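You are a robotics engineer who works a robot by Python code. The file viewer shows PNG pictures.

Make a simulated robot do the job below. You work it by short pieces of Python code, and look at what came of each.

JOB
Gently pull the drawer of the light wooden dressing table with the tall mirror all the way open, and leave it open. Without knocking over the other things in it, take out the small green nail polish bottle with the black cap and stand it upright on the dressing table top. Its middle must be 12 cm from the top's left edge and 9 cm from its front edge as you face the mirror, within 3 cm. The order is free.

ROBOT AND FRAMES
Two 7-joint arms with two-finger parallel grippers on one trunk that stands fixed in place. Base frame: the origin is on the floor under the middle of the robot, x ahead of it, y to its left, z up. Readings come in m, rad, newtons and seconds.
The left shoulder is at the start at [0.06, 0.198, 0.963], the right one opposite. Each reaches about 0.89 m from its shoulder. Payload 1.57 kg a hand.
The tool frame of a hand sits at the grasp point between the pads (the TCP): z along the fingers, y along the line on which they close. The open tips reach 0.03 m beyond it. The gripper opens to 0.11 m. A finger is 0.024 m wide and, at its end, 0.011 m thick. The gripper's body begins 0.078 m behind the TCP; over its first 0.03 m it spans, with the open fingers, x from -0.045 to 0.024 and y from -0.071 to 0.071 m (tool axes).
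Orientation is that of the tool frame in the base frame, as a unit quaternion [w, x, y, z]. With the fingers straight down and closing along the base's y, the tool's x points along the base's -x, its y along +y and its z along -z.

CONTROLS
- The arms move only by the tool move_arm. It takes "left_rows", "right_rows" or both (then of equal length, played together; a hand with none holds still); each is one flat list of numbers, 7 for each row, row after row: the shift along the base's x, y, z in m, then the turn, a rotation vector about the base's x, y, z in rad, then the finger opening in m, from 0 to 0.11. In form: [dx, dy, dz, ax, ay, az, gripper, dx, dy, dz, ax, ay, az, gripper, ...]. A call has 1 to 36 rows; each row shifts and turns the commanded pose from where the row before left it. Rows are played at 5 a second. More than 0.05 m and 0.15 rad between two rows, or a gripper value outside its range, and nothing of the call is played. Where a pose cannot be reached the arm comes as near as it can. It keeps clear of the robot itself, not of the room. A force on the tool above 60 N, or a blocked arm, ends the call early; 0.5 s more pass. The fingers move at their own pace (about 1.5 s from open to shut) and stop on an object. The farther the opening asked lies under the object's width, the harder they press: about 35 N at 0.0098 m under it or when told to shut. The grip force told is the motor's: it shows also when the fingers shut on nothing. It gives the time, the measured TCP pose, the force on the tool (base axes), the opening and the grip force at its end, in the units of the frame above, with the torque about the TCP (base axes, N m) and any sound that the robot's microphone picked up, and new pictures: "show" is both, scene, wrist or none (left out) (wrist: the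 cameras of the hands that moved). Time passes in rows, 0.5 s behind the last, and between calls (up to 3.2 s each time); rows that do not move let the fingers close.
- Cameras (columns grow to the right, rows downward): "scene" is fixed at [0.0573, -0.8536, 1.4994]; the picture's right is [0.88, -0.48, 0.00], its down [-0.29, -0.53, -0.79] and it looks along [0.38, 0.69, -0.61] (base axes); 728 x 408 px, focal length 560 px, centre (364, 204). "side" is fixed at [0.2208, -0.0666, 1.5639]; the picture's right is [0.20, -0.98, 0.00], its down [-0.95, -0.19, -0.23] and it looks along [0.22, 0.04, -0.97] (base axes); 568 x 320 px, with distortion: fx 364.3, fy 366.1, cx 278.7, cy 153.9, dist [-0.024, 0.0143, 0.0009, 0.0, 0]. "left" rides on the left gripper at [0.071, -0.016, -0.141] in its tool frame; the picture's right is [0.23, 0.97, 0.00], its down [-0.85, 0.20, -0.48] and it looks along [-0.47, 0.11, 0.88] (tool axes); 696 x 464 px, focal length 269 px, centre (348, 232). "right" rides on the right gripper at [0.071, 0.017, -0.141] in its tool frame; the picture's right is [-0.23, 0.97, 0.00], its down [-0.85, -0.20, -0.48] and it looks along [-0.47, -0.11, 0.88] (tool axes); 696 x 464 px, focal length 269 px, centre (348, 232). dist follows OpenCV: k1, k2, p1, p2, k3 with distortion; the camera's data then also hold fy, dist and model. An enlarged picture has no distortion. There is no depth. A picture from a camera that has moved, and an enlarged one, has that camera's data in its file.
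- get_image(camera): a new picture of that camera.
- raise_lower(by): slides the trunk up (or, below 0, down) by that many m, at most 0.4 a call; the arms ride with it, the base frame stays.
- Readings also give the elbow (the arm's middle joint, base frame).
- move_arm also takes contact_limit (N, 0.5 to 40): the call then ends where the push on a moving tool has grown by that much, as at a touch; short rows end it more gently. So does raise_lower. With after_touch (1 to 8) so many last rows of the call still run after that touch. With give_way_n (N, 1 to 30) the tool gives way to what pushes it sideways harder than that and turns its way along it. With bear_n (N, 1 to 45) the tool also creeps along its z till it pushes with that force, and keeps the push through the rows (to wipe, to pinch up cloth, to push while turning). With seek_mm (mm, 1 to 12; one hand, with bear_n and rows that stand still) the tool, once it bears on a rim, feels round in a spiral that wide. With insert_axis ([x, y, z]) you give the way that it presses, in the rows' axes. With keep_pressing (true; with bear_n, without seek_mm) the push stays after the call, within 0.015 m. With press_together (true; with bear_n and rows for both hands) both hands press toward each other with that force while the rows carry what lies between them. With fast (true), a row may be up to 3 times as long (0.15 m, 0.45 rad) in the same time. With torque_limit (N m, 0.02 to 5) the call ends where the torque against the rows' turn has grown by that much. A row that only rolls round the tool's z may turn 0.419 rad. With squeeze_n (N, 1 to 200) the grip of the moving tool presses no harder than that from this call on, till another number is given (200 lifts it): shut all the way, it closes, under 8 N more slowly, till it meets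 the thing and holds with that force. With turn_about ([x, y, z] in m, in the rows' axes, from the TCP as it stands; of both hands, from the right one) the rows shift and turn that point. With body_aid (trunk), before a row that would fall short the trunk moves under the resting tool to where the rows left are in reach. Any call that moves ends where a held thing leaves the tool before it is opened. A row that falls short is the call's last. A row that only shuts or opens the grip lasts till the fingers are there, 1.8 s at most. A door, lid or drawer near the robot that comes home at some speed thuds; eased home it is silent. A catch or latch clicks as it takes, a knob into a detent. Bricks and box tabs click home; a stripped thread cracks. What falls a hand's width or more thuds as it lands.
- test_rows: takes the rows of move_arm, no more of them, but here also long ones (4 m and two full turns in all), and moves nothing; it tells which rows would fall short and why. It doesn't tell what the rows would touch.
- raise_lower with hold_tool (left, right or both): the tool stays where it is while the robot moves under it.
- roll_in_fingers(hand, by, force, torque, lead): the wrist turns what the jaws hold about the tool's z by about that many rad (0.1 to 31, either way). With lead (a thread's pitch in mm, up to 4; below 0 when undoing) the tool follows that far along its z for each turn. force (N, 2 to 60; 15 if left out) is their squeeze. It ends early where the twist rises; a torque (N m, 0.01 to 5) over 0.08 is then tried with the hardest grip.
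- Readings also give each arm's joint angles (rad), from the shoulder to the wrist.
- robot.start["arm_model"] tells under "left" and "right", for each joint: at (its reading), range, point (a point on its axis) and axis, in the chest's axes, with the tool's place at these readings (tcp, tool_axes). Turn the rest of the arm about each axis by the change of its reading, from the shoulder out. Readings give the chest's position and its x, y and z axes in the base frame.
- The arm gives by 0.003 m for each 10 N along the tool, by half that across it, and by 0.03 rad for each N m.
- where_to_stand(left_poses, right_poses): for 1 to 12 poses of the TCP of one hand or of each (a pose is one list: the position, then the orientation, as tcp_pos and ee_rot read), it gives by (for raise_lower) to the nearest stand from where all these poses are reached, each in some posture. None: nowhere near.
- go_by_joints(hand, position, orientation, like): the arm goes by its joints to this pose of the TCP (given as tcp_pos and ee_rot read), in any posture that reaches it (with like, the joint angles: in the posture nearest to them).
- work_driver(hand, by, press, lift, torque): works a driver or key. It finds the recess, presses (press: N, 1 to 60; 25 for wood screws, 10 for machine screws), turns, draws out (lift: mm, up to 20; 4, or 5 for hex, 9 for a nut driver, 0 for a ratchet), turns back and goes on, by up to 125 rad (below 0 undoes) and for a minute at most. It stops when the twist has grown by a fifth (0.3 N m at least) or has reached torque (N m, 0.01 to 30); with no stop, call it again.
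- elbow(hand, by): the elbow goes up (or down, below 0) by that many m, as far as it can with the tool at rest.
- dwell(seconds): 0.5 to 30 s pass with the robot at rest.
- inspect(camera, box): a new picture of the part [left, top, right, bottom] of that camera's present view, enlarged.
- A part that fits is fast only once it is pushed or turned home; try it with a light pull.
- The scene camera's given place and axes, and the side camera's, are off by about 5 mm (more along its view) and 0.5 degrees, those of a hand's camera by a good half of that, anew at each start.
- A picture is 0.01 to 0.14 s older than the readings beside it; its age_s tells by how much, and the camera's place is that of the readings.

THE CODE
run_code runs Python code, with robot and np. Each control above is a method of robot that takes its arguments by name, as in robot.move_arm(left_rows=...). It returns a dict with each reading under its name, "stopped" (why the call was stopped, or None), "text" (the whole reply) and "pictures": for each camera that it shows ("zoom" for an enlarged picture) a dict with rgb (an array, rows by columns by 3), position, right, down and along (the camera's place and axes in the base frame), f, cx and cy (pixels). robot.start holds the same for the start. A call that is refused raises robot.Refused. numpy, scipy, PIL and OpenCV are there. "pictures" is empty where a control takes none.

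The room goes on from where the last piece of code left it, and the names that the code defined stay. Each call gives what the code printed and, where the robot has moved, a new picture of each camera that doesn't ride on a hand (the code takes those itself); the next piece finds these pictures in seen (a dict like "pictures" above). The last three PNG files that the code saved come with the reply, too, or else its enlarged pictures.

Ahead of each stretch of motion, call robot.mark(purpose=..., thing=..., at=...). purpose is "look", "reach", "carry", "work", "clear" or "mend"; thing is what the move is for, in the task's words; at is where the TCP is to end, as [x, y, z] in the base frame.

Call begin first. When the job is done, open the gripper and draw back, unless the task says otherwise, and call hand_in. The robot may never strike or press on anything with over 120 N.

Request:
begin()

```text
The code runs in /workdir/runs/start0.
clock: 0.0
left_tcp_pos: [0.542, 0.2281, 0.9169]
left_ee_rot: [-0.001, 0.0, 1.0, 0.0]
left_force: [0.3, -0.6, -0.5]
left_ft_torque: [0.01, -0.04, -0.02]
left_grip_width: 0.11
left_finger_force: 0.2
left_joint angles: [-0.096, 0.396, -0.014, 1.501, -0.358, 1.293, 0.19]
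left_elbow: [0.209, 0.2811, 1.2208]
right_tcp_pos: [0.4944, -0.2063, 0.91]
right_ee_rot: [-0.001, 0.001, 1.0, 0.0]
right_force: [-0.1, -0.7, 0.6]
right_ft_torque: [-0.01, -0.02, 0.03]
right_grip_width: 0.1098
right_finger_force: 0.0
right_joint angles: [-0.054, 0.269, 0.094, 1.726, -0.396, 1.227, 0.297]
right_elbow: [0.1752, -0.2852, 1.235]
trunk travel left (down, up): [-0.411, 0.179]
chest position: [0.0024, -0.0004, 0.9611]
chest axes: [[1.0, -0.0002, -0.0018], [0.0002, 1.0, 0.0], [0.0018, 0.0, 1.0]]
at 0 s; pictures: scene, side
```

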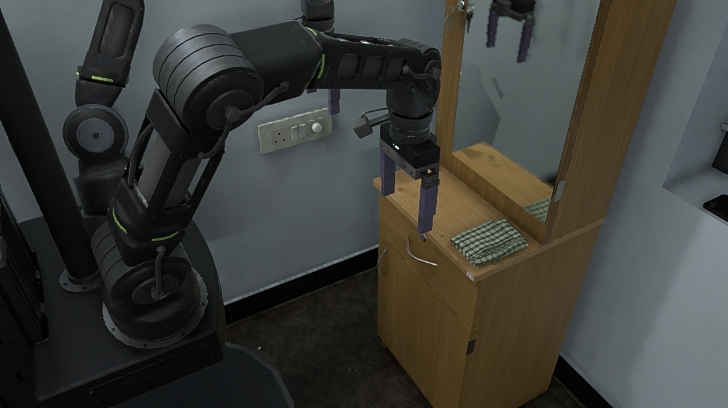

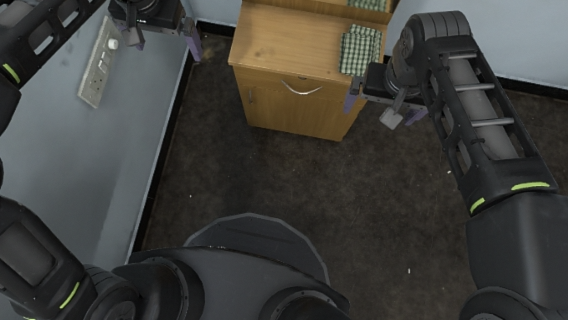

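```python
import json
from PIL import Image
print(robot.start.keys())
for k,v in robot.start['pictures'].items():
    print(k,{a:(b if a!='rgb' else b.shape) for a,b in v.items()})
print(json.dumps(robot.start['arm_model']))
def save(p,name,scale=1):
    im=Image.fromarray(p['rgb'])
    if scale!=1: im=im.resize((int(im.width*scale),int(im.height*scale)),Image.LANCZOS)
    im.save(name)
L0=robot.get_image(camera='left')['pictures']['left']
R0=robot.get_image(camera='right')['pictures']['right']
save(L0,'l0.png',1.5);save(R0,'r0.png',1.5)
Z1=robot.inspect(camera='side',box=[215,0,415,150])['pictures']['zoom']
print({a:(b if a!='rgb' else b.shape) for a,b in Z1.items()})
save(Z1,'z1.png')
```

```text
dict_keys(['stopped', 'text', 'clock', 'left_tcp_pos', 'left_ee_rot', 'left_force', 'left_ft_torque', 'left_grip_width', 'left_finger_force', 'left_joint angles', 'left_elbow', 'right_tcp_pos', 'right_ee_rot', 'right_force', 'right_ft_torque', 'right_grip_width', 'right_finger_force', 'right_joint angles', 'right_elbow', 'trunk travel left (down, up)', 'chest position', 'chest axes', 'pictures', 'arm_model'])
scene {'position': array([ 0.0573, -0.8536,  1.4994]), 'right': array([ 0.8754, -0.4834,  0.    ]), 'down': array([-0.2943, -0.5329, -0.7933]), 'along': array([ 0.3835,  0.6945, -0.6088]), 'f': 560.5, 'cx': 364.0, 'cy': 204.0, 'age_s': 0.083, 'rgb': (408, 728, 3)}
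right {'position': array([ 0.4237, -0.1891,  1.0499]), 'right': array([ 2.276e-01,  9.737e-01, -6.000e-04]), 'down': array([ 0.8552, -0.1996,  0.4783]), 'along': array([ 0.4657, -0.1095, -0.8782]), 'f': 269.4, 'cx': 348.0, 'cy': 232.0, 'age_s': 0.099, 'rgb': (464, 696, 3)}
left {'position': array([0.4697, 0.2103, 1.0573]), 'right': array([-2.277e-01,  9.737e-01,  6.000e-04]), 'down': array([0.856 , 0.1999, 0.4767]), 'along': array([ 0.4641,  0.1092, -0.8791]), 'f': 269.4, 'cx': 348.0, 'cy': 232.0, 'age_s': 0.073, 'rgb': (464, 696, 3)}
side {'position': array([ 0.2208, -0.0666,  1.5639]), 'right': array([ 0.1956, -0.9807,  0.    ]), 'down': array([-0.9548, -0.1904, -0.2282]), 'along': array([ 0.2238,  0.0446, -0.9736]), 'f': 364.3, 'cx': 278.7, 'cy': 153.9, 'fy': 366.1, 'dist': array([-0.024 ,  0.0143,  0.0009,  0.    ,  0.    ]), 'model': 'radial', 'age_s': 0.078, 'rgb': (320, 568, 3)}
{"left": {"at": [-0.09652, 0.39602, -0.01431, 1.50029, -0.35762, 1.29242, 0.19024], "range": [[-2.25147, 2.25147], [-1.46608, 2.05949], [-2.56563, 2.56563], [0.03491, 2.56563], [-2.86234, 2.86234], [-1.41372, 1.41372], [-3.00197, 3.00197]], "point": [[0.0585, 0.1434, -0.1502], [0.0583, 0.1984, 0.0003], [0.0936, 0.2244, 0.0817], [0.2093, 0.2778, 0.2593], [0.322, 0.2689, 0.2627], [0.5372, 0.2275, 0.2006], [0.5374, 0.2275, 0.1306]], "axis": [[-0.0017, 0.3429, 0.9394], [0.0969, 0.935, -0.3411], [-0.3824, -0.2814, -0.8801], [0.0837, 0.938, -0.3363], [-0.9449, 0.182, 0.2723], [0.1892, 0.9819, 0.0005], [-0.0026, 0.0, 1.0]], "slides": [false, false, false, false, false, false, false], "tcp": [0.5378, 0.2275, -0.0424], "tool_axes": [[-1.0, 0.0002, -0.0026], [0.0002, 1.0, 0.0], [0.0026, 0.0, -1.0]]}, "right": {"at": [-0.0548, 0.26896, 0.09425, 1.72596, -0.39584, 1.22662, 0.29636], "range": [[-2.25147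, 2.25147], [-1.46608, 2.05949], [-2.56563, 2.56563], [0.03491, 2.56563], [-2.86234, 2.86234], [-1.41372, 1.41372], [-3.00197, 3.00197]], "point": [[0.0585, -0.1435, -0.1502], [0.0583, -0.1984, 0.0003], [0.0826, -0.2277, 0.0845], [0.1739, -0.2878, 0.2739], [0.2853, -0.2684, 0.2693], [0.4906, -0.2059, 0.193], [0.4908, -0.2059, 0.123]], "axis": [[0.0017, 0.3429, -0.9394], [-0.0554, 0.938, 0.3423], [0.2638, -0.3169, 0.9111], [-0.1457, 0.9206, 0.3624], [0.9013, 0.2745, -0.3351], [-0.2917, 0.9565, -0.0009], [0.0027, -0.0001, -1.0]], "slides": [false, false, false, false, false, false, false], "tcp": [0.4912, -0.2059, -0.05], "tool_axes": [[-1.0, 0.0003, -0.0027], [0.0003, 1.0, -0.0001], [0.0027, -0.0001, -1.0]]}}
{'position': array([ 0.2208, -0.0666,  1.5639]), 'right': array([ 0.1956, -0.9807,  0.    ]), 'down': array([-0.9548, -0.1904, -0.2282]), 'along': array([ 0.2238,  0.0446, -0.9736]), 'f': 772.5, 'cx': 206.3, 'cy': 327.2, 'age_s': 0.078, 'rgb': (319, 568, 3)}
at 0 s; pictures: l0.png, r0.png, z1.png
```

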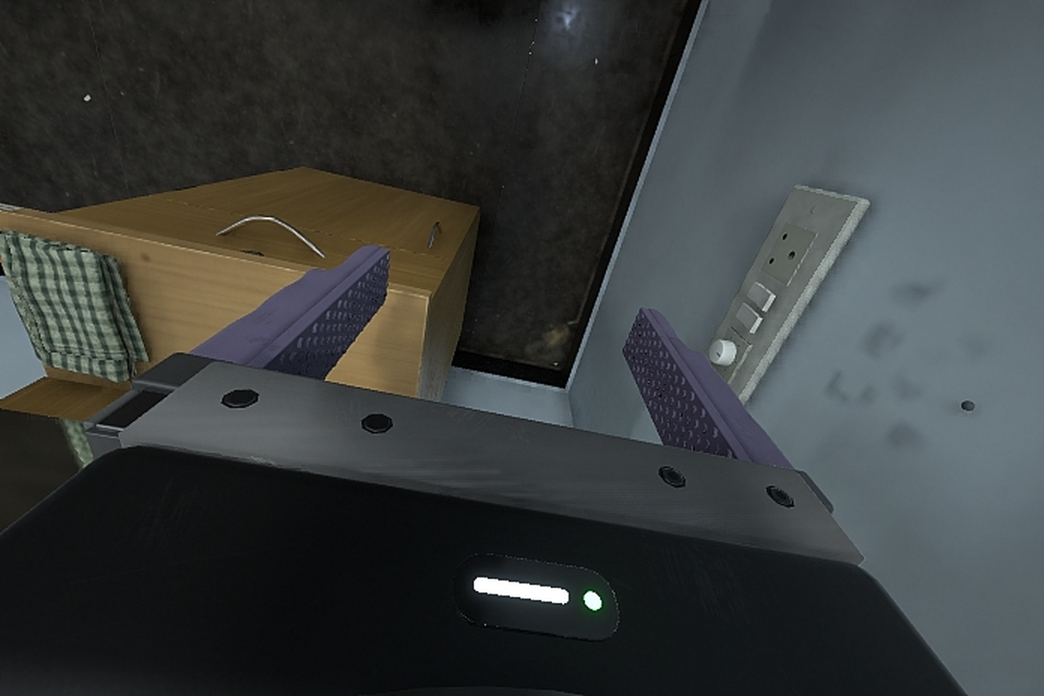

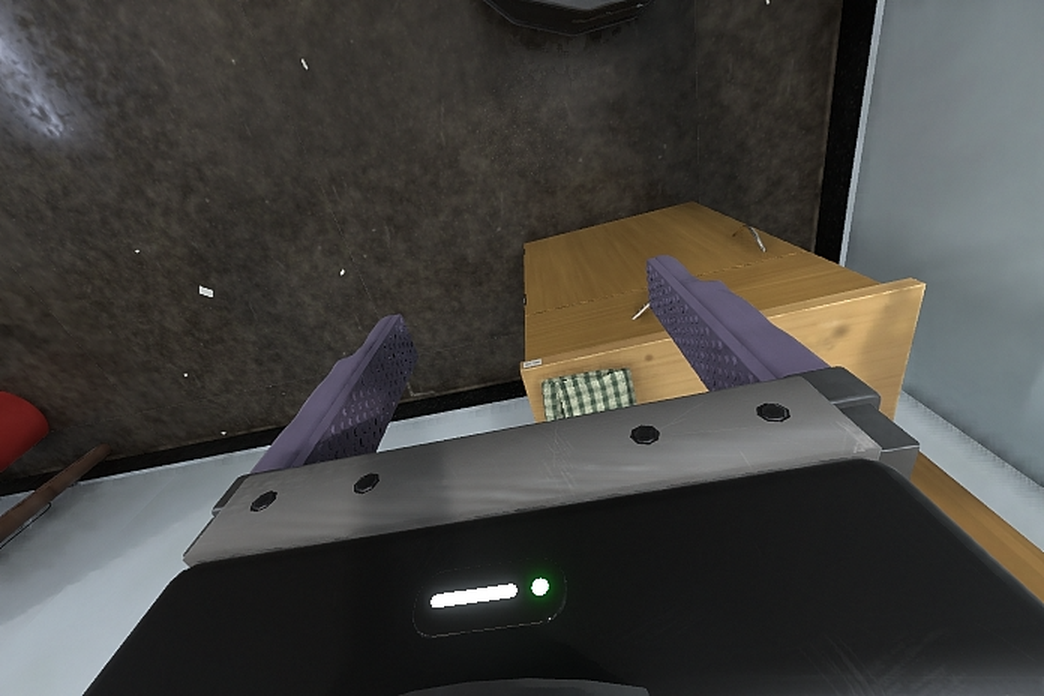

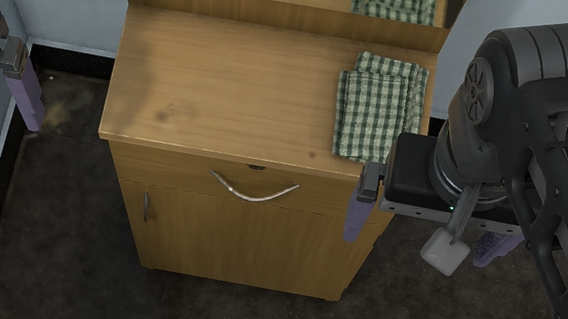

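```python
Z2=robot.inspect(camera='scene',box=[360,150,580,320])['pictures']['zoom']
save(Z2,'z2.png',1.5)
Z3=robot.inspect(camera='side',box=[270,60,340,100])['pictures']['zoom']
save(Z3,'z3.png',1.5)
Z4=robot.inspect(camera='scene',box=[380,215,490,285])['pictures']['zoom']
save(Z4,'z4.png',1.5)
for Z in (Z2,Z3,Z4): print({a:(b if a!='rgb' else b.shape) for a,b in Z.items()})
```

```text
{'position': array([ 0.0573, -0.8536,  1.4994]), 'right': array([ 0.8754, -0.4834,  0.    ]), 'down': array([-0.2943, -0.5329, -0.7933]), 'along': array([ 0.3835,  0.6945, -0.6088]), 'f': 1345.2, 'cx': 109.6, 'cy': 129.6, 'age_s': 0.083, 'rgb': (408, 728, 3)}
{'position': array([ 0.2208, -0.0666,  1.5639]), 'right': array([ 0.1956, -0.9807,  0.    ]), 'down': array([-0.9548, -0.1904, -0.2282]), 'along': array([ 0.2238,  0.0446, -0.9736]), 'f': 2901.9, 'cx': 73.9, 'cy': 746.4, 'age_s': 0.078, 'rgb': (319, 568, 3)}
{'position': array([ 0.0573, -0.8536,  1.4994]), 'right': array([ 0.8754, -0.4834,  0.    ]), 'down': array([-0.2943, -0.5329, -0.7933]), 'along': array([ 0.3835,  0.6945, -0.6088]), 'f': 3266.8, 'cx': -49.8, 'cy': -64.1, 'age_s': 0.083, 'rgb': (408, 728, 3)}
at 0 s; pictures: z2.png, z3.png, z4.png
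```

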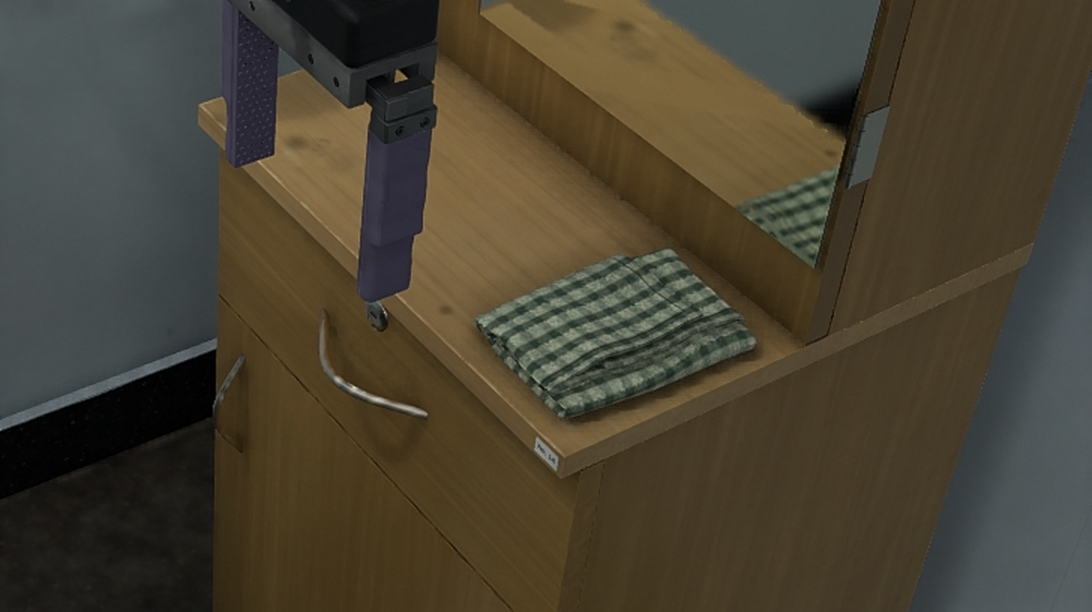

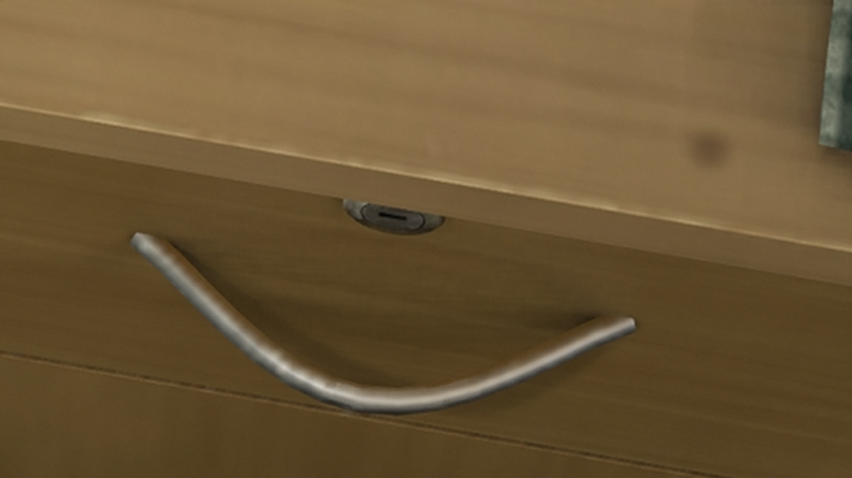

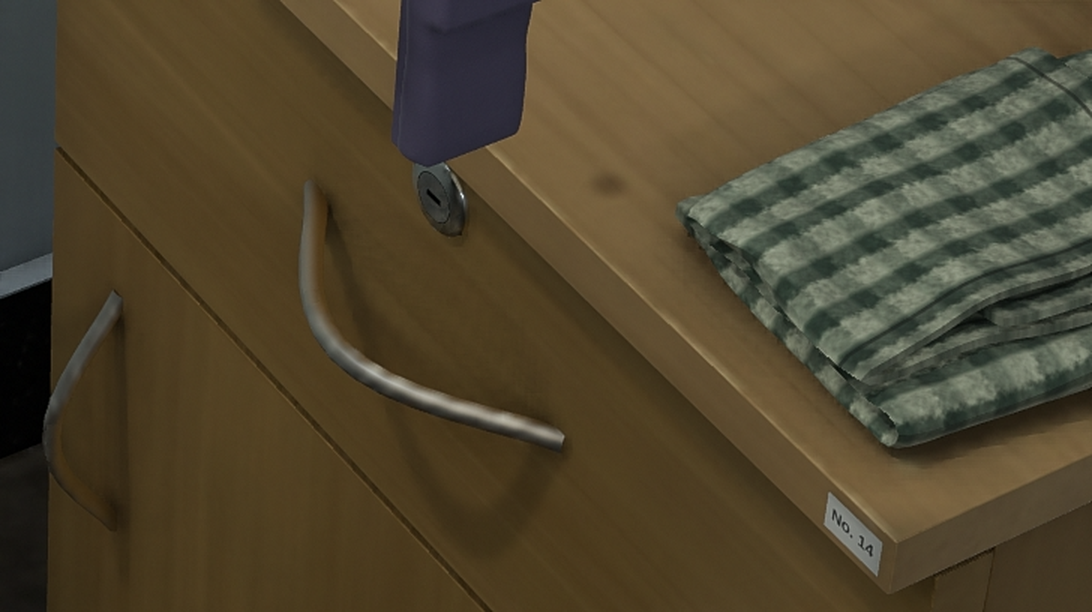

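```python
import cv2
def ray(P,u,v,s=1):
    u=u/s;v=v/s
    if 'dist' in P:
        K=np.array([[P['f'],0,P['cx']],[0,P['fy'],P['cy']],[0,0,1]])
        x,y=cv2.undistortPoints(np.array([[[u,v]]],float),K,np.array(P['dist']))[0,0]
    else:
        x=(u-P['cx'])/P['f'];y=(v-P['cy'])/P['f']
    d=P['right']*x+P['down']*y+P['along']
    return np.array(P['position']),d/np.linalg.norm(d)
def tri(*rs):
    A=np.zeros((3,3));b=np.zeros(3)
    for o,d in rs:
        M=np.eye(3)-np.outer(d,d);A+=M;b+=M@o
    p=np.linalg.solve(A,b)
    return p.round(4),[round(float(np.linalg.norm(np.cross(p-o,d))),4) for o,d in rs]
def onz(r,z):
    o,d=r;return (o+d*(z-o[2])/d[2]).round(4)
def proj(P,p,s=1):
    q=np.array(p)-P['position']
    return np.array([P['cx']+P['f']*(q@P['right'])/(q@P['along']),P['cy']+P['f']*(q@P['down'])/(q@P['along'])])*s
print('handle L',tri(ray(Z3,137,238,1.5),ray(Z4,310,184,1.5),ray(L0,325,257,1.5)))
print('handle R',tri(ray(Z3,633,323,1.5),ray(Z4,563,441,1.5),ray(L0,218,234,1.5),ray(R0,633,319,1.5)))
print('lock',tri(ray(Z3,393,216,1.5),ray(Z4,433,198,1.5)))
print('knot',tri(ray(Z3,708,148,1.5),ray(Z4,608,184,1.5),ray(L0,146,258,1.5),ray(R0,649,358,1.5)))
print('FL corner',tri(ray(Z1,99,132),ray(Z2,199,105,1.5),ray(L0,430,294,1.5),ray(R0,925,285,1.5)))
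print('FR corner',tri(ray(Z2,564,458,1.5),ray(R0,521,369,1.5)))
ZL=robot.inspect(camera='left',box=[120,110,330,250])['pictures']['zoom'];save(ZL,'zl.png',1.5)
ZR=robot.inspect(camera='right',box=[330,120,630,320])['pictures']['zoom'];save(ZR,'zr.png',1.5)
```

```text
handle L (array([0.6569, 0.0145, 0.5915]), [0.0023, 0.004, 0.0063])
handle R (array([ 0.6586, -0.105 ,  0.5911]), [0.0029, 0.0054, 0.0073, 0.0025])
lock (array([ 0.6583, -0.0461,  0.6338]), [0.0009, 0.0009])
knot (array([ 0.6602, -0.1106,  0.6845]), [0.0026, 0.005, 0.0062, 0.0025])
FL corner (array([0.6374, 0.1534, 0.6843]), [0.0036, 0.0039, 0.0082, 0.0008])
FR corner (array([ 0.6513, -0.2434,  0.6764]), [0.004, 0.004])
at 0 s; pictures: zl.png, zr.png
```

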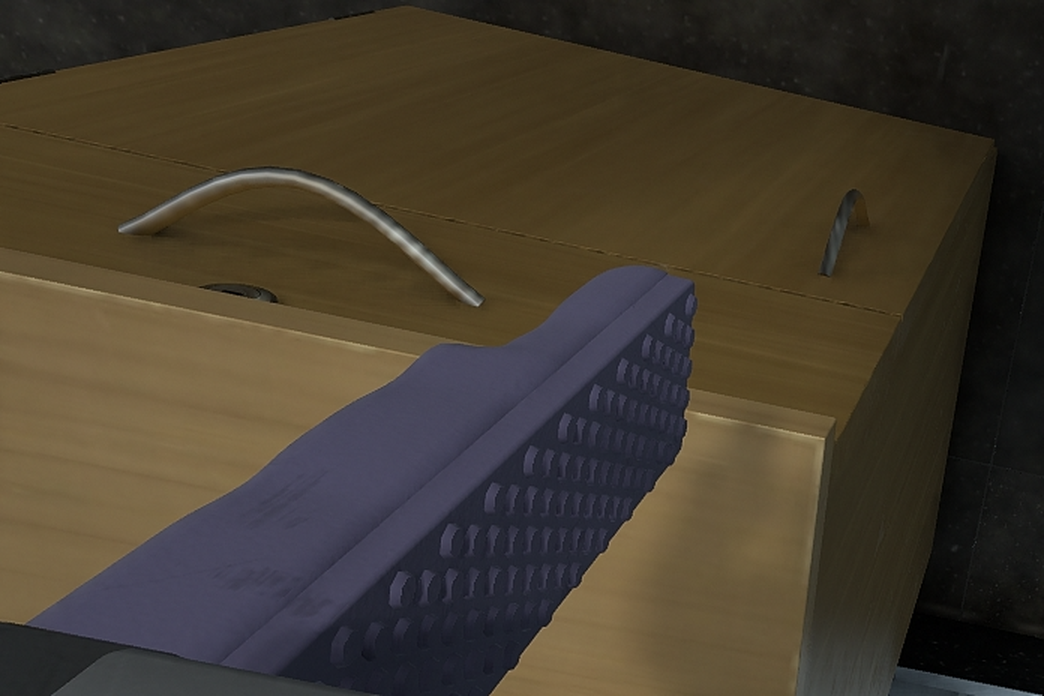

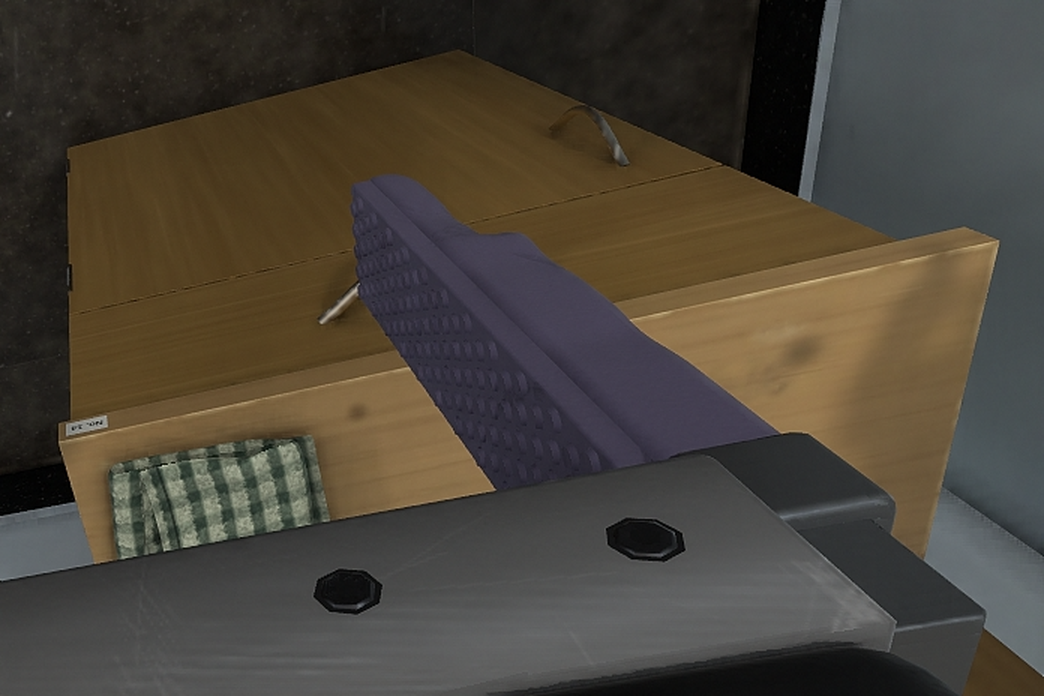

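```python
from scipy.optimize import least_squares
from scipy.spatial.transform import Rotation as Rot
Z1['cam']='side';Z3['cam']='side';Z2['cam']='scene';Z4['cam']='scene'
L0['cam']='left';ZL['cam']='left';R0['cam']='right';ZR['cam']='right'
obs={
'hL':[(Z3,137,238,1.5),(Z4,310,184,1.5),(ZL,481,303,1.5)],
'hR':[(Z3,633,323,1.5),(Z4,563,441,1.5),(ZL,120,230,1.5),(ZR,320,321,1.5)],
'knot':[(Z3,708,148,1.5),(Z4,608,184,1.5),(L0,146,258,1.5),(ZR,357,412,1.5)],
'FL':[(Z1,99,132,1),(Z2,199,105,1.5),(ZL,826,437,1.5),(ZR,999,241,1.5)],
'FLb':[(ZL,836,417,1.5),(ZR,965,227,1.5),(Z2,199,124,1.5)],
'FR':[(Z4,893,543,1.5),(ZR,59,443,1.5)],
'FRb':[(Z4,890,594,1.5),(ZR,60,424,1.5)],
'gapL':[(Z4,57,148,1.5),(ZL,901,316,1.5),(ZR,723,165,1.5),(Z1,118,179,1)],
'dh':[(Z4,117,293,1.5),(ZL,826,274,1.5),(ZR,625,164,1.5),(Z1,146,192,1)],
'knot2':[(Z1,162,117,1),(Z2,297,143,1.5),(ZR,800,348,1.5)],
'lock':[(Z3,393,216,1.5),(Z4,433,198,1.5)],
}
cams=['scene','side','left','right']
CE={c:np.zeros(6) for c in cams}
def corr(P,e=None):
    if e is None:e=CE[P['cam']]
    M=np.c_[P['right'],P['down'],P['along']]
    M2=M@Rot.from_rotvec(e[3:]).as_matrix()
    Q=dict(P);Q['position']=P['position']+M@e[:3];Q['right'],Q['down'],Q['along']=M2.T
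    return Q
def BA(obs,extra=None,known=()):
    names=list(obs)
    x0=np.r_[np.zeros(24),np.concatenate([tri(*[ray(*o) for o in obs[n]])[0] for n in names])]
    def res(x):
        E={c:x[6*i:6*i+6] for i,c in enumerate(cams)}
        pts={n:x[24+3*i:27+3*i] for i,n in enumerate(names)}
        r=[]
        for c in cams:
            k=1 if c in('scene','side') else .55
            r+=list(E[c][:3]/(k*np.array([.004,.004,.007])))+list(E[c][3:]/(k*.006))
        for n in names:
            for P,u,v,s in obs[n]:
                sg=max(1.5/s,P['f']*0.0008)
                r+=list((proj(corr(P,E[P['cam']]),pts[n])-np.array([u,v])/s)/sg)
        for p,(P,u,v,s),sg in known:
            r+=list((proj(corr(P,E[P['cam']]),p)-np.array([u,v])/s)/sg)
        if extra:r+=extra(pts)
        return np.array(r)
    S=least_squares(res,x0,x_scale=.01)
    cov=np.linalg.inv(S.jac.T@S.jac);sd=np.sqrt(np.diag(cov))
    for i,c in enumerate(cams):CE[c]=S.x[6*i:6*i+6];print(c,CE[c].round(4))
    pts={n:S.x[24+3*i:27+3*i] for i,n in enumerate(names)}
    for i,n in enumerate(names):print(n,pts[n].round(4),sd[24+3*i:27+3*i].round(4))
    print('cost',S.cost,len(S.fun)-len(x0))
    return pts
def ex(p):
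    return [(p[a][2]-p[b][2])/.0007 for a,b in [('FL','FR'),('FL','knot'),('FL','knot2'),('hL','hR'),('FLb','FRb')]]
pts=BA(obs,ex)
def cray(P,u,v,s=1):return ray(corr(P),u,v,s)
zt=pts['FL'][2]
print('back left',onz(cray(Z1,129,3),zt),'back right',onz(cray(Z2,807,343,1.5),zt),'far back',onz(cray(Z2,1031,244,1.5),zt))
zh=pts['hL'][2]
for P,pp in [(Z3,[(200,297),(280,365),(340,392),(390,401),(450,393),(540,360)]),(Z4,[(305,280),(320,325),(345,358),(390,385),(460,410)]),(ZL,[(180,198),(240,177),(280,174),(330,188),(400,237)])]:
    print([list(onz(cray(P,u,v,1.5),zh)) for u,v in pp])
```

```text
scene [-0.0017  0.0009  0.0057 -0.0024 -0.0027  0.0039]
side [-0.0015  0.0007  0.0024 -0.0038 -0.0007 -0.0036]
left [ 0.0005  0.0022  0.0018 -0.0027  0.0014 -0.0012]
right [-0.0022 -0.0008 -0.0023  0.0006 -0.0015 -0.0009]
hL [0.6551 0.0169 0.5875] [0.0027 0.0019 0.0042]
hR [ 0.6573 -0.1043  0.5877] [0.0027 0.0019 0.0042]
knot [ 0.6595 -0.1094  0.6803] [0.0026 0.0018 0.0037]
FL [0.6371 0.156  0.6802] [0.0025 0.0021 0.0037]
FLb [0.637  0.1559 0.6634] [0.0025 0.0021 0.0039]
FR [ 0.6446 -0.2456  0.6802] [0.0026 0.0021 0.0037]
FRb [ 0.6451 -0.2456  0.6632] [0.0026 0.0021 0.0039]
gapL [0.6539 0.154  0.5003] [0.0028 0.0023 0.0051]
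dh [0.6535 0.1154 0.468 ] [0.0029 0.0022 0.0053]
knot2 [0.6714 0.0828 0.6802] [0.0027 0.002  0.0038]
lock [ 0.6539 -0.0437  0.6287] [0.0028 0.002  0.0044]
cost 6.747571522186504 42
back left [0.8219 0.1591 0.6802] back right [ 0.8322 -0.24    0.6802] far back [ 1.0233 -0.2386  0.6802]
[[np.float64(0.6432), np.float64(-0.0013), np.float64(0.5875)], [np.float64(0.6299), np.float64(-0.0234), np.float64(0.5875)], [np.float64(0.626), np.float64(-0.0388), np.float64(0.5875)], [np.float64(0.6261), np.float64(-0.0509), np.float64(0.5875)], [np.float64(0.6309), np.float64(-0.0645), np.float64(0.5875)], [np.float64(0.6435), np.float64(-0.0841), np.float64(0.5875)]]
[[np.float64(0.6324), np.float64(-0.0168), np.float64(0.5875)], [np.float64(0.6261), np.float64(-0.0343), np.float64(0.5875)], [np.float64(0.6249), np.float64(-0.0487), np.float64(0.5875)], [np.float64(0.6297), np.float64(-0.0635), np.float64(0.5875)], [np.float64(0.6407), np.float64(-0.0808), np.float64(0.5875)]]
[[np.float64(0.6412), np.float64(-0.0831), np.float64(0.5875)], [np.float64(0.6292), np.float64(-0.0626), np.float64(0.5875)], [np.float64(0.6251), np.float64(-0.0493), np.float64(0.5875)], [np.float64(0.626), np.float64(-0.0331), np.float64(0.5875)], [np.float64(0.6376), np.float64(-0.0103), np.float64(0.5875)]]
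at 0 s; pictures: none, as the robot has not moved
```

```python
S0=robot.start['pictures']
for k in S0:S0[k]['cam']=k
print('wall floor',onz(cray(S0['side'],150,230),0),onz(cray(S0['side'],190,70),0))
print('base front',onz(cray(S0['side'],250,213),0.05),tri(cray(S0['side'],348,299),cray(S0['scene'],222,330)))
print('switch knob',tri(cray(S0['side'],113,44),cray(S0['scene'],316,128),cray(L0,722,352,1.5)))
def q2R(q):return Rot.from_quat([q[1],q[2],q[3],q[0]])
def R2q(R):
    q=R.as_quat();return [float(q[3]),float(q[0]),float(q[1]),float(q[2])]
yaw=0.0187
Ry=Rot.from_rotvec([0,0,yaw]);inw=Ry.apply([1,0,0]);lef=Ry.apply([0,1,0])
H=np.array([0.625,-0.0443,0.5875])
def Rh(th,sg):
    z=np.array([np.cos(th),0,-np.sin(th)]);y=sg*np.array([np.sin(th),0,np.cos(th)])
    return Ry*Rot.from_matrix(np.c_[np.cross(y,z),y,z])
st=robot.start
p0=np.array(st['right_tcp_pos']);Rr0=q2R(st['right_ee_rot'])
for deg in (20,35,45,55):
  for sg in (1,-1):
    R=Rh(np.radians(deg),sg);z=R.apply([0,0,1])
    g=H-z*0.016;pre=g-z*.06
    rows=[*(pre-p0),*(R*Rr0.inv()).as_rotvec(),.03,*(g-pre),0,0,0,.03]
    for i in range(7):rows+=[*(-inw*.05),0,0,0,0]
    t=robot.test_rows(right_rows=[float(a) for a in rows])
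    print(deg,sg,t['text'])
```

```text
wall floor [0.1446 0.4721 0.    ] [0.8819 0.4906 0.    ]
base front [0.2954 0.0701 0.05  ] (array([ 0.136 , -0.2249,  0.7912]), [0.0037, 0.0037])
switch knob (array([0.6294, 0.4763, 0.6705]), [0.0014, 0.004, 0.0031])
20 1 right hand would fall short: row 6, 7, 8, 9 (row 6: the arm would meet the robot's body; short by 0.033 m and 0.0 rad; the last pose is in reach with the trunk moved by 0.05 m; with body_aid the robot looks for a place from which the rows are in reach)
20 -1 right hand would fall short: row 6, 7, 8, 9 (row 6: the arm would meet the robot's body; short by 0.04 m and 0.0 rad; the last pose is in reach with the trunk moved by 0.05 m; with body_aid the robot looks for a place from which the rows are in reach)
35 1 right hand would fall short: row 6, 7, 8, 9 (row 6: the arm would meet the robot's body; short by 0.01 m and 0.0 rad; the last pose is in reach with the trunk moved by 0.1 m; with body_aid the robot looks for a place from which the rows are in reach)
35 -1 right hand would fall short: row 6, 7, 8, 9 (row 6: the arm would meet the robot's body; short by 0.01 m and 0.0 rad; the last pose is in reach with the trunk moved by 0.1 m; with body_aid the robot looks for a place from which the rows are in reach)
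45 1 right hand would fall short: row 7, 8, 9 (row 7: the arm would meet the robot's body; short by 0.03 m and 0.0 rad; the last pose is in reach with the trunk moved by 0.1 m; with body_aid the robot looks for a place from which the rows are in reach)
45 -1 right hand would fall short: row 7, 8, 9 (row 7: the arm would meet the robot's body; short by 0.03 m and 0.0 rad; the last pose is in reach with the trunk moved by 0.1 m; with body_aid the robot looks for a place from which the rows are in reach)
55 1 right hand would fall short: row 8, 9 (row 8: the arm would meet the robot's body; short by 0.046 m and 0.0 rad; the last pose is in reach with the trunk moved by 0.15 m; with body_aid the robot looks for a place from which the rows are in reach)
55 -1 right hand would fall short: row 8, 9 (row 8: the arm would meet the robot's body; short by 0.046 m and 0.0 rad; the last pose is in reach with the trunk moved by 0.15 m; with body_aid the robot looks for a place from which the rows are in reach)
at 0 s; pictures: scene, side
```

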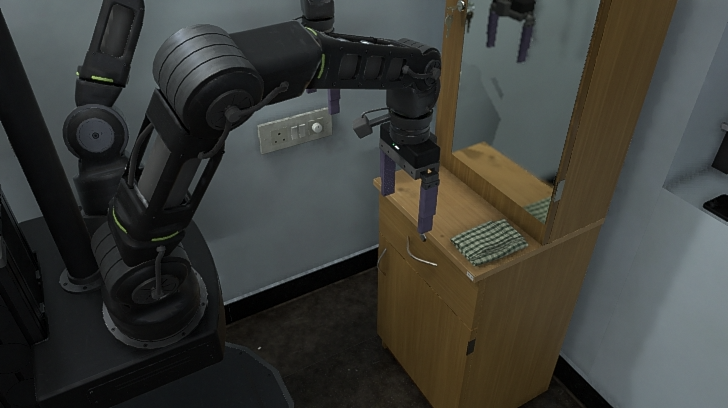

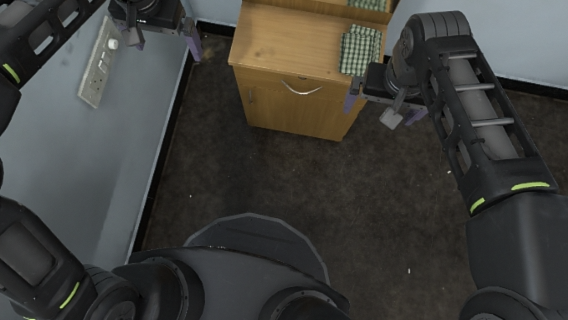

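```python
def Rh2(th,sg,ph):
    R=Rh(np.radians(th),sg)
    return R*Rot.from_rotvec([0,sg*np.radians(ph),0])
for deg in (15,30,40,50,60):
  for ph in (0,20,35):
    sg=1
    R=Rh2(deg,sg,ph);z=R.apply([0,0,1])
    g=H-z*0.016;pre=g-z*.06
    rows=[*(pre-p0),*(R*Rr0.inv()).as_rotvec(),.03,*(g-pre),0,0,0,.03]
    for i in range(17):rows+=[*(-inw*.02),0,0,0,0]
    t=robot.test_rows(right_rows=[float(a) for a in rows])
    w=robot.where_to_stand(right_poses=[[*map(float,g-inw*d),*R2q(R)] for d in (0,.15,.25,.31)])
    print(deg,ph,z.round(2),t['text'][:150],'|',w['text'][:100])
```

```text
15 0 [ 0.97  0.02 -0.26] right hand would fall short: row 10, 11, 12, 13, 14, 15, 16, 17, 18, 19 (row 10: the arm would meet the robot's body; short by 0.006 m and 0.0 rad; an | by: 0.0
15 20 [ 0.9   0.36 -0.24] right hand would fall short: row 16, 17, 18, 19 (row 16: the arm would meet the robot's body; short by 0.019 m and 0.0 rad; the last pose is in reach  | by: 0.1
15 35 [ 0.78  0.59 -0.21] every row is in reach | by: 0.0
30 0 [ 0.87  0.02 -0.5 ] right hand would fall short: row 12, 13, 14, 15, 16, 17, 18, 19 (row 12: the arm would meet the robot's body; short by 0.021 m and 0.0 rad; the last p | by: 0.1
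30 20 [ 0.81  0.36 -0.47] right hand would fall short: row 12, 13, 14, 15, 16, 17, 18, 19 (row 12: the arm would meet the robot's body; short by 0.006 m and 0.0 rad; the last p | by: 0.1
30 35 [ 0.7   0.59 -0.41] right hand would fall short: row 14, 15, 16, 17, 18, 19 (row 14: the arm would meet the robot's body; short by 0.02 m and 0.0 rad; the last pose is in | by: 0.1
40 0 [ 0.77  0.01 -0.64] right hand would fall short: row 13, 14, 15, 16, 17, 18, 19 (row 13: the arm would meet the robot's body; short by 0.016 m and 0.0 rad; the last pose  | by: 0.1
40 20 [ 0.71  0.36 -0.6 ] right hand would fall short: row 14, 15, 16, 17, 18, 19 (row 14: the arm would meet the robot's body; short by 0.022 m and 0.0 rad; the last pose is i | by: 0.1
40 35 [ 0.62  0.59 -0.53] right hand would fall short: row 15, 16, 17, 18, 19 (row 15: the arm would meet the robot's body; short by 0.02 m and 0.0 rad; the last pose is in rea | by: 0.1
50 0 [ 0.64  0.01 -0.77] right hand would fall short: row 14, 15, 16, 17, 18, 19 (row 14: the arm would meet the robot's body; short by 0.004 m and 0.0 rad; the last pose is i | by: -0.4
50 20 [ 0.6   0.35 -0.72] right hand would fall short: row 15, 16, 17, 18, 19 (row 15: the arm would meet the robot's body; short by 0.012 m and 0.0 rad; the last pose is in re | by: None
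50 35 [ 0.52  0.58 -0.63] right hand would fall short: row 16, 17, 18, 19 (row 16: the arm would meet the robot's body; short by 0.019 m and 0.0 rad; the last pose is in reach  | by: 0.1
60 0 [ 0.5   0.01 -0.87] right hand would fall short: row 16, 17, 18, 19 (row 16: the arm would meet the robot's body; short by 0.004 m and 0.0 rad; the last pose is in reach  | by: -0.4
60 20 [ 0.46  0.35 -0.81] right hand would fall short: row 16, 17, 18, 19 (row 16: joint 4 at its end (1 is at the shoulder); short by 0.022 m and 0.0 rad; the last pose is in  | by: -0.4
60 35 [ 0.4   0.58 -0.71] right hand would fall short: row 17, 18, 19 (row 17: joint 4 at its end (1 is at the shoulder); short by 0.008 m and 0.0 rad; the last pose is in reac | by: 0.1
at 0 s; pictures: scene, side
```

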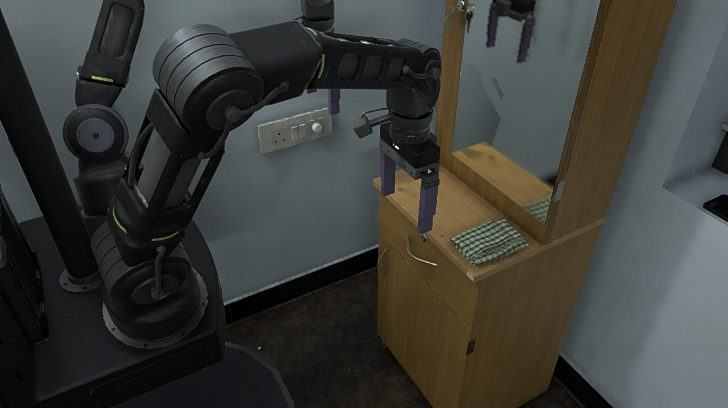

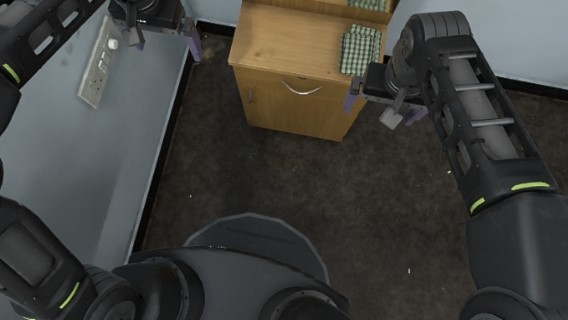

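```python
for sg in (1,-1):
 for deg in (0,8,15,20):
  for ph in (15,22,28,35):
    R=Rh2(deg,sg,ph);z=R.apply([0,0,1])
    g=H-z*0.014;pre=g-z*.06
    rows=[*(pre-p0),*(R*Rr0.inv()).as_rotvec(),.03,*(g-pre),0,0,0,.03]
    for i in range(18):rows+=[*(-inw*.02),0,0,0,0]
    t=robot.test_rows(right_rows=[float(a) for a in rows])
    print(sg,deg,ph,round((R*Rr0.inv()).magnitude(),2),t['text'][:170])
```

```text
1 0 15 1.94 every row is in reach
1 0 22 1.88 every row is in reach
1 0 28 1.83 every row is in reach
1 0 35 1.78 every row is in reach
1 8 15 1.87 every row is in reach
1 8 22 1.81 every row is in reach
1 8 28 1.77 every row is in reach
1 8 35 1.72 every row is in reach
1 15 15 1.81 right hand would fall short: row 12, 13, 14, 15, 16, 17, 18, 19, 20 (row 12: the arm would meet the robot's body; short by 0.01 m and 0.0 rad; the last pose is in reach w
1 15 22 1.76 right hand would fall short: row 16, 17, 18, 19, 20 (row 16: the arm would meet the robot's body; short by 0.005 m and 0.0 rad; the last pose is in reach with the trunk m
1 15 28 1.72 every row is in reach
1 15 35 1.68 every row is in reach
1 20 15 1.77 right hand would fall short: row 12, 13, 14, 15, 16, 17, 18, 19, 20 (row 12: the arm would meet the robot's body; short by 0.02 m and 0.0 rad; the last pose is in reach w
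1 20 22 1.72 right hand would fall short: row 13, 14, 15, 16, 17, 18, 19, 20 (row 13: the arm would meet the robot's body; short by 0.02 m and 0.0 rad; the last pose is in reach with 
1 20 28 1.69 right hand would fall short: row 13, 14, 15, 16, 17, 18, 19, 20 (row 13: the arm would meet the robot's body; short by 0.01 m and 0.0 rad; the last pose is in reach with 
1 20 35 1.65 right hand would fall short: row 17, 18, 19, 20 (row 17: the arm would meet the robot's body; short by 0.017 m and 0.0 rad; the last pose is in reach with the trunk moved
-1 0 15 2.27 right hand would fall short: row 1, 2, 3, 4, 5, 6, 7, 8, 9, 10, 11, 12, 13, 14, 15, 16, 17, 18, 19, 20 (row 1: joint 2, 6 at its end (1 is at the shoulder); short by 0.01
-1 0 22 2.34 right hand would fall short: row 1, 2, 3, 4, 5, 6, 7, 8, 9, 10, 11, 12, 13, 14, 15, 16, 17, 18, 19, 20 (row 1: joint 2, 6 at its end (1 is at the shoulder); short by 0.03
-1 0 28 2.41 right hand would fall short: row 1, 2, 3, 4, 5, 6, 7, 8, 9, 10, 11, 12, 13, 14, 15, 16, 17, 18, 19, 20 (row 1: joint 2, 6 at its end (1 is at the shoulder); short by 0.05
-1 0 35 2.49 every row is in reach
-1 8 15 2.18 right hand would fall short: row 7, 8, 9, 10, 11, 12, 13, 14, 15, 16, 17, 18, 19, 20 (row 7: the arm would meet the robot's body; short by 0.013 m and 0.0 rad; another po
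-1 8 22 2.26 right hand would fall short: row 1, 2, 4, 5, 6, 7, 8, 9, 10, 11, 12, 13, 14, 15, 16, 17, 18, 19, 20 (row 1: joint 2, 6 at its end (1 is at the shoulder); short by 0.018 m
-1 8 28 2.32 every row is in reach
-1 8 35 2.4 every row is in reach
-1 15 15 2.11 right hand would fall short: row 9, 10, 11, 12, 13, 14, 15, 16, 17, 18, 19, 20 (row 9: the arm would meet the robot's body; short by 0.015 m and 0.0 rad; the last pose is
-1 15 22 2.18 right hand would fall short: row 13, 14, 15, 16, 17, 18, 19, 20 (row 13: the arm would meet the robot's body; short by 0.011 m and 0.0 rad; the last pose is in reach with
-1 15 28 2.25 every row is in reach
-1 15 35 2.32 every row is in reach
-1 20 15 2.06 right hand would fall short: row 12, 13, 14, 15, 16, 17, 18, 19, 20 (row 12: the arm would meet the robot's body; short by 0.01 m and 0.0 rad; the last pose is in reach w
-1 20 22 2.13 right hand would fall short: row 13, 14, 15, 16, 17, 18, 19, 20 (row 13: the arm would meet the robot's body; short by 0.016 m and 0.0 rad; the last pose is in reach with
-1 20 28 2.19 right hand would fall short: row 14, 15, 16, 17, 18, 19, 20 (row 14: the arm would meet the robot's body; short by 0.021 m and 0.0 rad; the last pose is in reach with the
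-1 20 35 2.27 right hand would fall short: row 17, 18, 19, 20 (row 17: the arm would meet the robot's body; short by 0.015 m and 0.0 rad; the last pose is in reach with the trunk moved
at 0 s; pictures: scene, side
```

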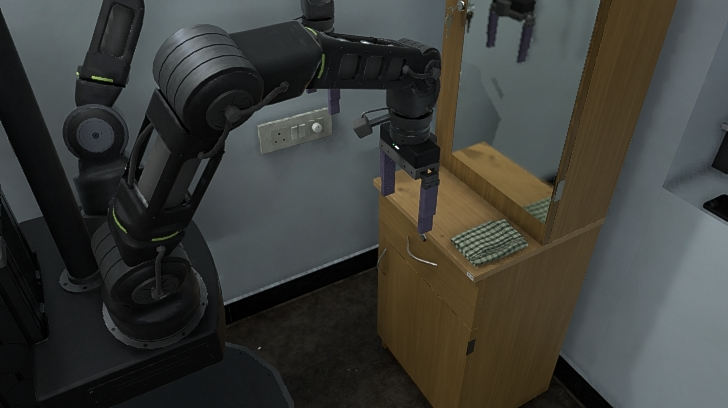

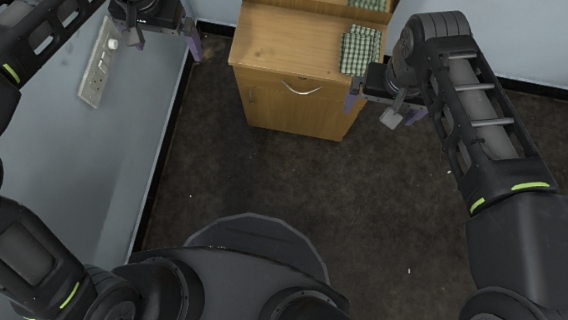

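```python
from scipy.spatial.transform import Slerp
CMD={h:[np.array(st[h+'_tcp_pos']),q2R(st[h+'_ee_rot']),0.11] for h in('left','right')}
def ease(n,a=0.3):
    t=(np.arange(n)+.5)/n
    v=np.minimum(1,np.minimum(t,1-t)/a) if a>0 else np.ones(n)
    return np.r_[0,np.cumsum(v)/v.sum()]
def bez(P,t):
    P=[np.array(p,float) for p in P]
    while len(P)>1:P=[a*(1-t)+b*t for a,b in zip(P,P[1:])]
    return P[0]
def plan(h,p,R=None,g=None,via=(),step=.03,rstep=.11,a=.3,rspan=(0,1),gspan=(0,1),n=None,frm=None):
    pa,Ra,ga=frm or CMD[h]
    R=Ra if R is None else R;g=ga if g is None else g
    C=np.array([bez([pa,*via,p],t) for t in np.linspace(0,1,400)])
    L=np.r_[0,np.cumsum(np.linalg.norm(np.diff(C,axis=0),axis=1))]
    rv=(R*Ra.inv()).as_rotvec()
    if n is None:n=int(np.ceil(max(L[-1]/step,np.linalg.norm(rv)/rstep/(rspan[1]-rspan[0]),1)/(1-a)))
    out=[]
    for s in ease(n,a)[1:]:
        pp=np.array([np.interp(s*L[-1],L,C[:,k]) for k in range(3)])
        fr=np.clip((s-rspan[0])/(rspan[1]-rspan[0]),0,1);fg=np.clip((s-gspan[0])/(gspan[1]-gspan[0]),0,1)
        out.append([pp,Rot.from_rotvec(rv*fr)*Ra,ga+(g-ga)*fg])
    return out
def rows_of(h,path):
    rows=[];pa,Ra,_=CMD[h]
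    for p,R,g in path:
        rows+=[*(p-pa),*(R*Ra.inv()).as_rotvec(),min(max(g,0),.11)];pa,Ra=p,R
    return [float(x) for x in rows]
def test(h,path):return robot.test_rows(**{h+'_rows':rows_of(h,path)})['text']
def go(h,path,**kw):
    global last
    last=r=robot.move_arm(**{h+'_rows':rows_of(h,path)},**kw)
    CMD[h]=list(path[-1])
    if r['stopped']:CMD[h]=[np.array(r[h+'_tcp_pos']),q2R(r[h+'_ee_rot']),path[-1][2]]
    for k in r['pictures']:r['pictures'][k]['cam']=k
    print(r['text']);print('aim',path[-1][0].round(4),np.round(R2q(path[-1][1]),3))
    return r
def zoom(cam,box,name=None,s=1.5):
    Z=robot.inspect(camera=cam,box=[int(b) for b in box])['pictures']['zoom'];Z['cam']=cam
    if name:save(Z,name,s)
    return Z
def img(cam,name=None,s=1.5):
    Z=robot.get_image(camera=cam)['pictures'][cam];Z['cam']=cam
    if name:save(Z,name,s)
    return Z
RH=Rh2(6,1,25);zH=RH.apply([0,0,1])
G=H+np.array([0,-.003,0])-zH*0.011;pre=G-zH*.055
path=plan('right',pre,RH,.045,rstep=.125,a=.25)
t=test('right',path+[[G,RH,.045]]+[[G-inw*.04*i,RH,0] for i in range(1,10)])
print(len(path),t)
if t.startswith('every'):
    robot.mark(purpose='reach',thing='drawer handle of the dressing table',at=[float(x) for x in G])
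    r=go('right',path)
    R1=img('right','r1.png')
    ZS=zoom('scene',[350,220,470,300],'zs.png')
    ZD=zoom('side',[265,60,375,135],'zd.png')
```

```text
20 every row is in reach
clock: 5.9
left_tcp_pos: [0.5421, 0.2284, 0.9172]
left_ee_rot: [-0.001, 0.0, 1.0, 0.0]
left_force: [0.5, 0.7, 0.1]
left_ft_torque: [-0.03, -0.03, 0.03]
left_grip_width: 0.11
left_finger_force: 0.1
left_joint angles: [-0.096, 0.398, -0.014, 1.497, -0.358, 1.293, 0.188]
left_elbow: [0.209, 0.2811, 1.2208]
right_tcp_pos: [0.5654, -0.0755, 0.5932]
right_ee_rot: [0.342, 0.408, 0.62, 0.577]
right_force: [-1.0, 0.3, 0.2]
right_ft_torque: [0.02, 0.02, 0.0]
right_grip_width: 0.046
right_finger_force: 0.1
right_joint angles: [1.176, 1.733, 0.66, 1.836, -1.203, -0.726, 0.684]
right_elbow: [0.1959, -0.4244, 0.7983]
right joints allow a turn about the tool's z of: [2.618, -4.189]
trunk travel left (down, up): [-0.411, 0.179]
chest position: [0.0023, -0.0006, 0.9615]
chest axes: [[1.0, 0.0, -0.0017], [0.0, 1.0, 0.0002], [0.0017, -0.0002, 1.0]]
aim [ 0.566  -0.0763  0.5938] [0.343 0.405 0.619 0.579]
at 6 s; pictures: scene, side, r1.png, zs.png, zd.png
```

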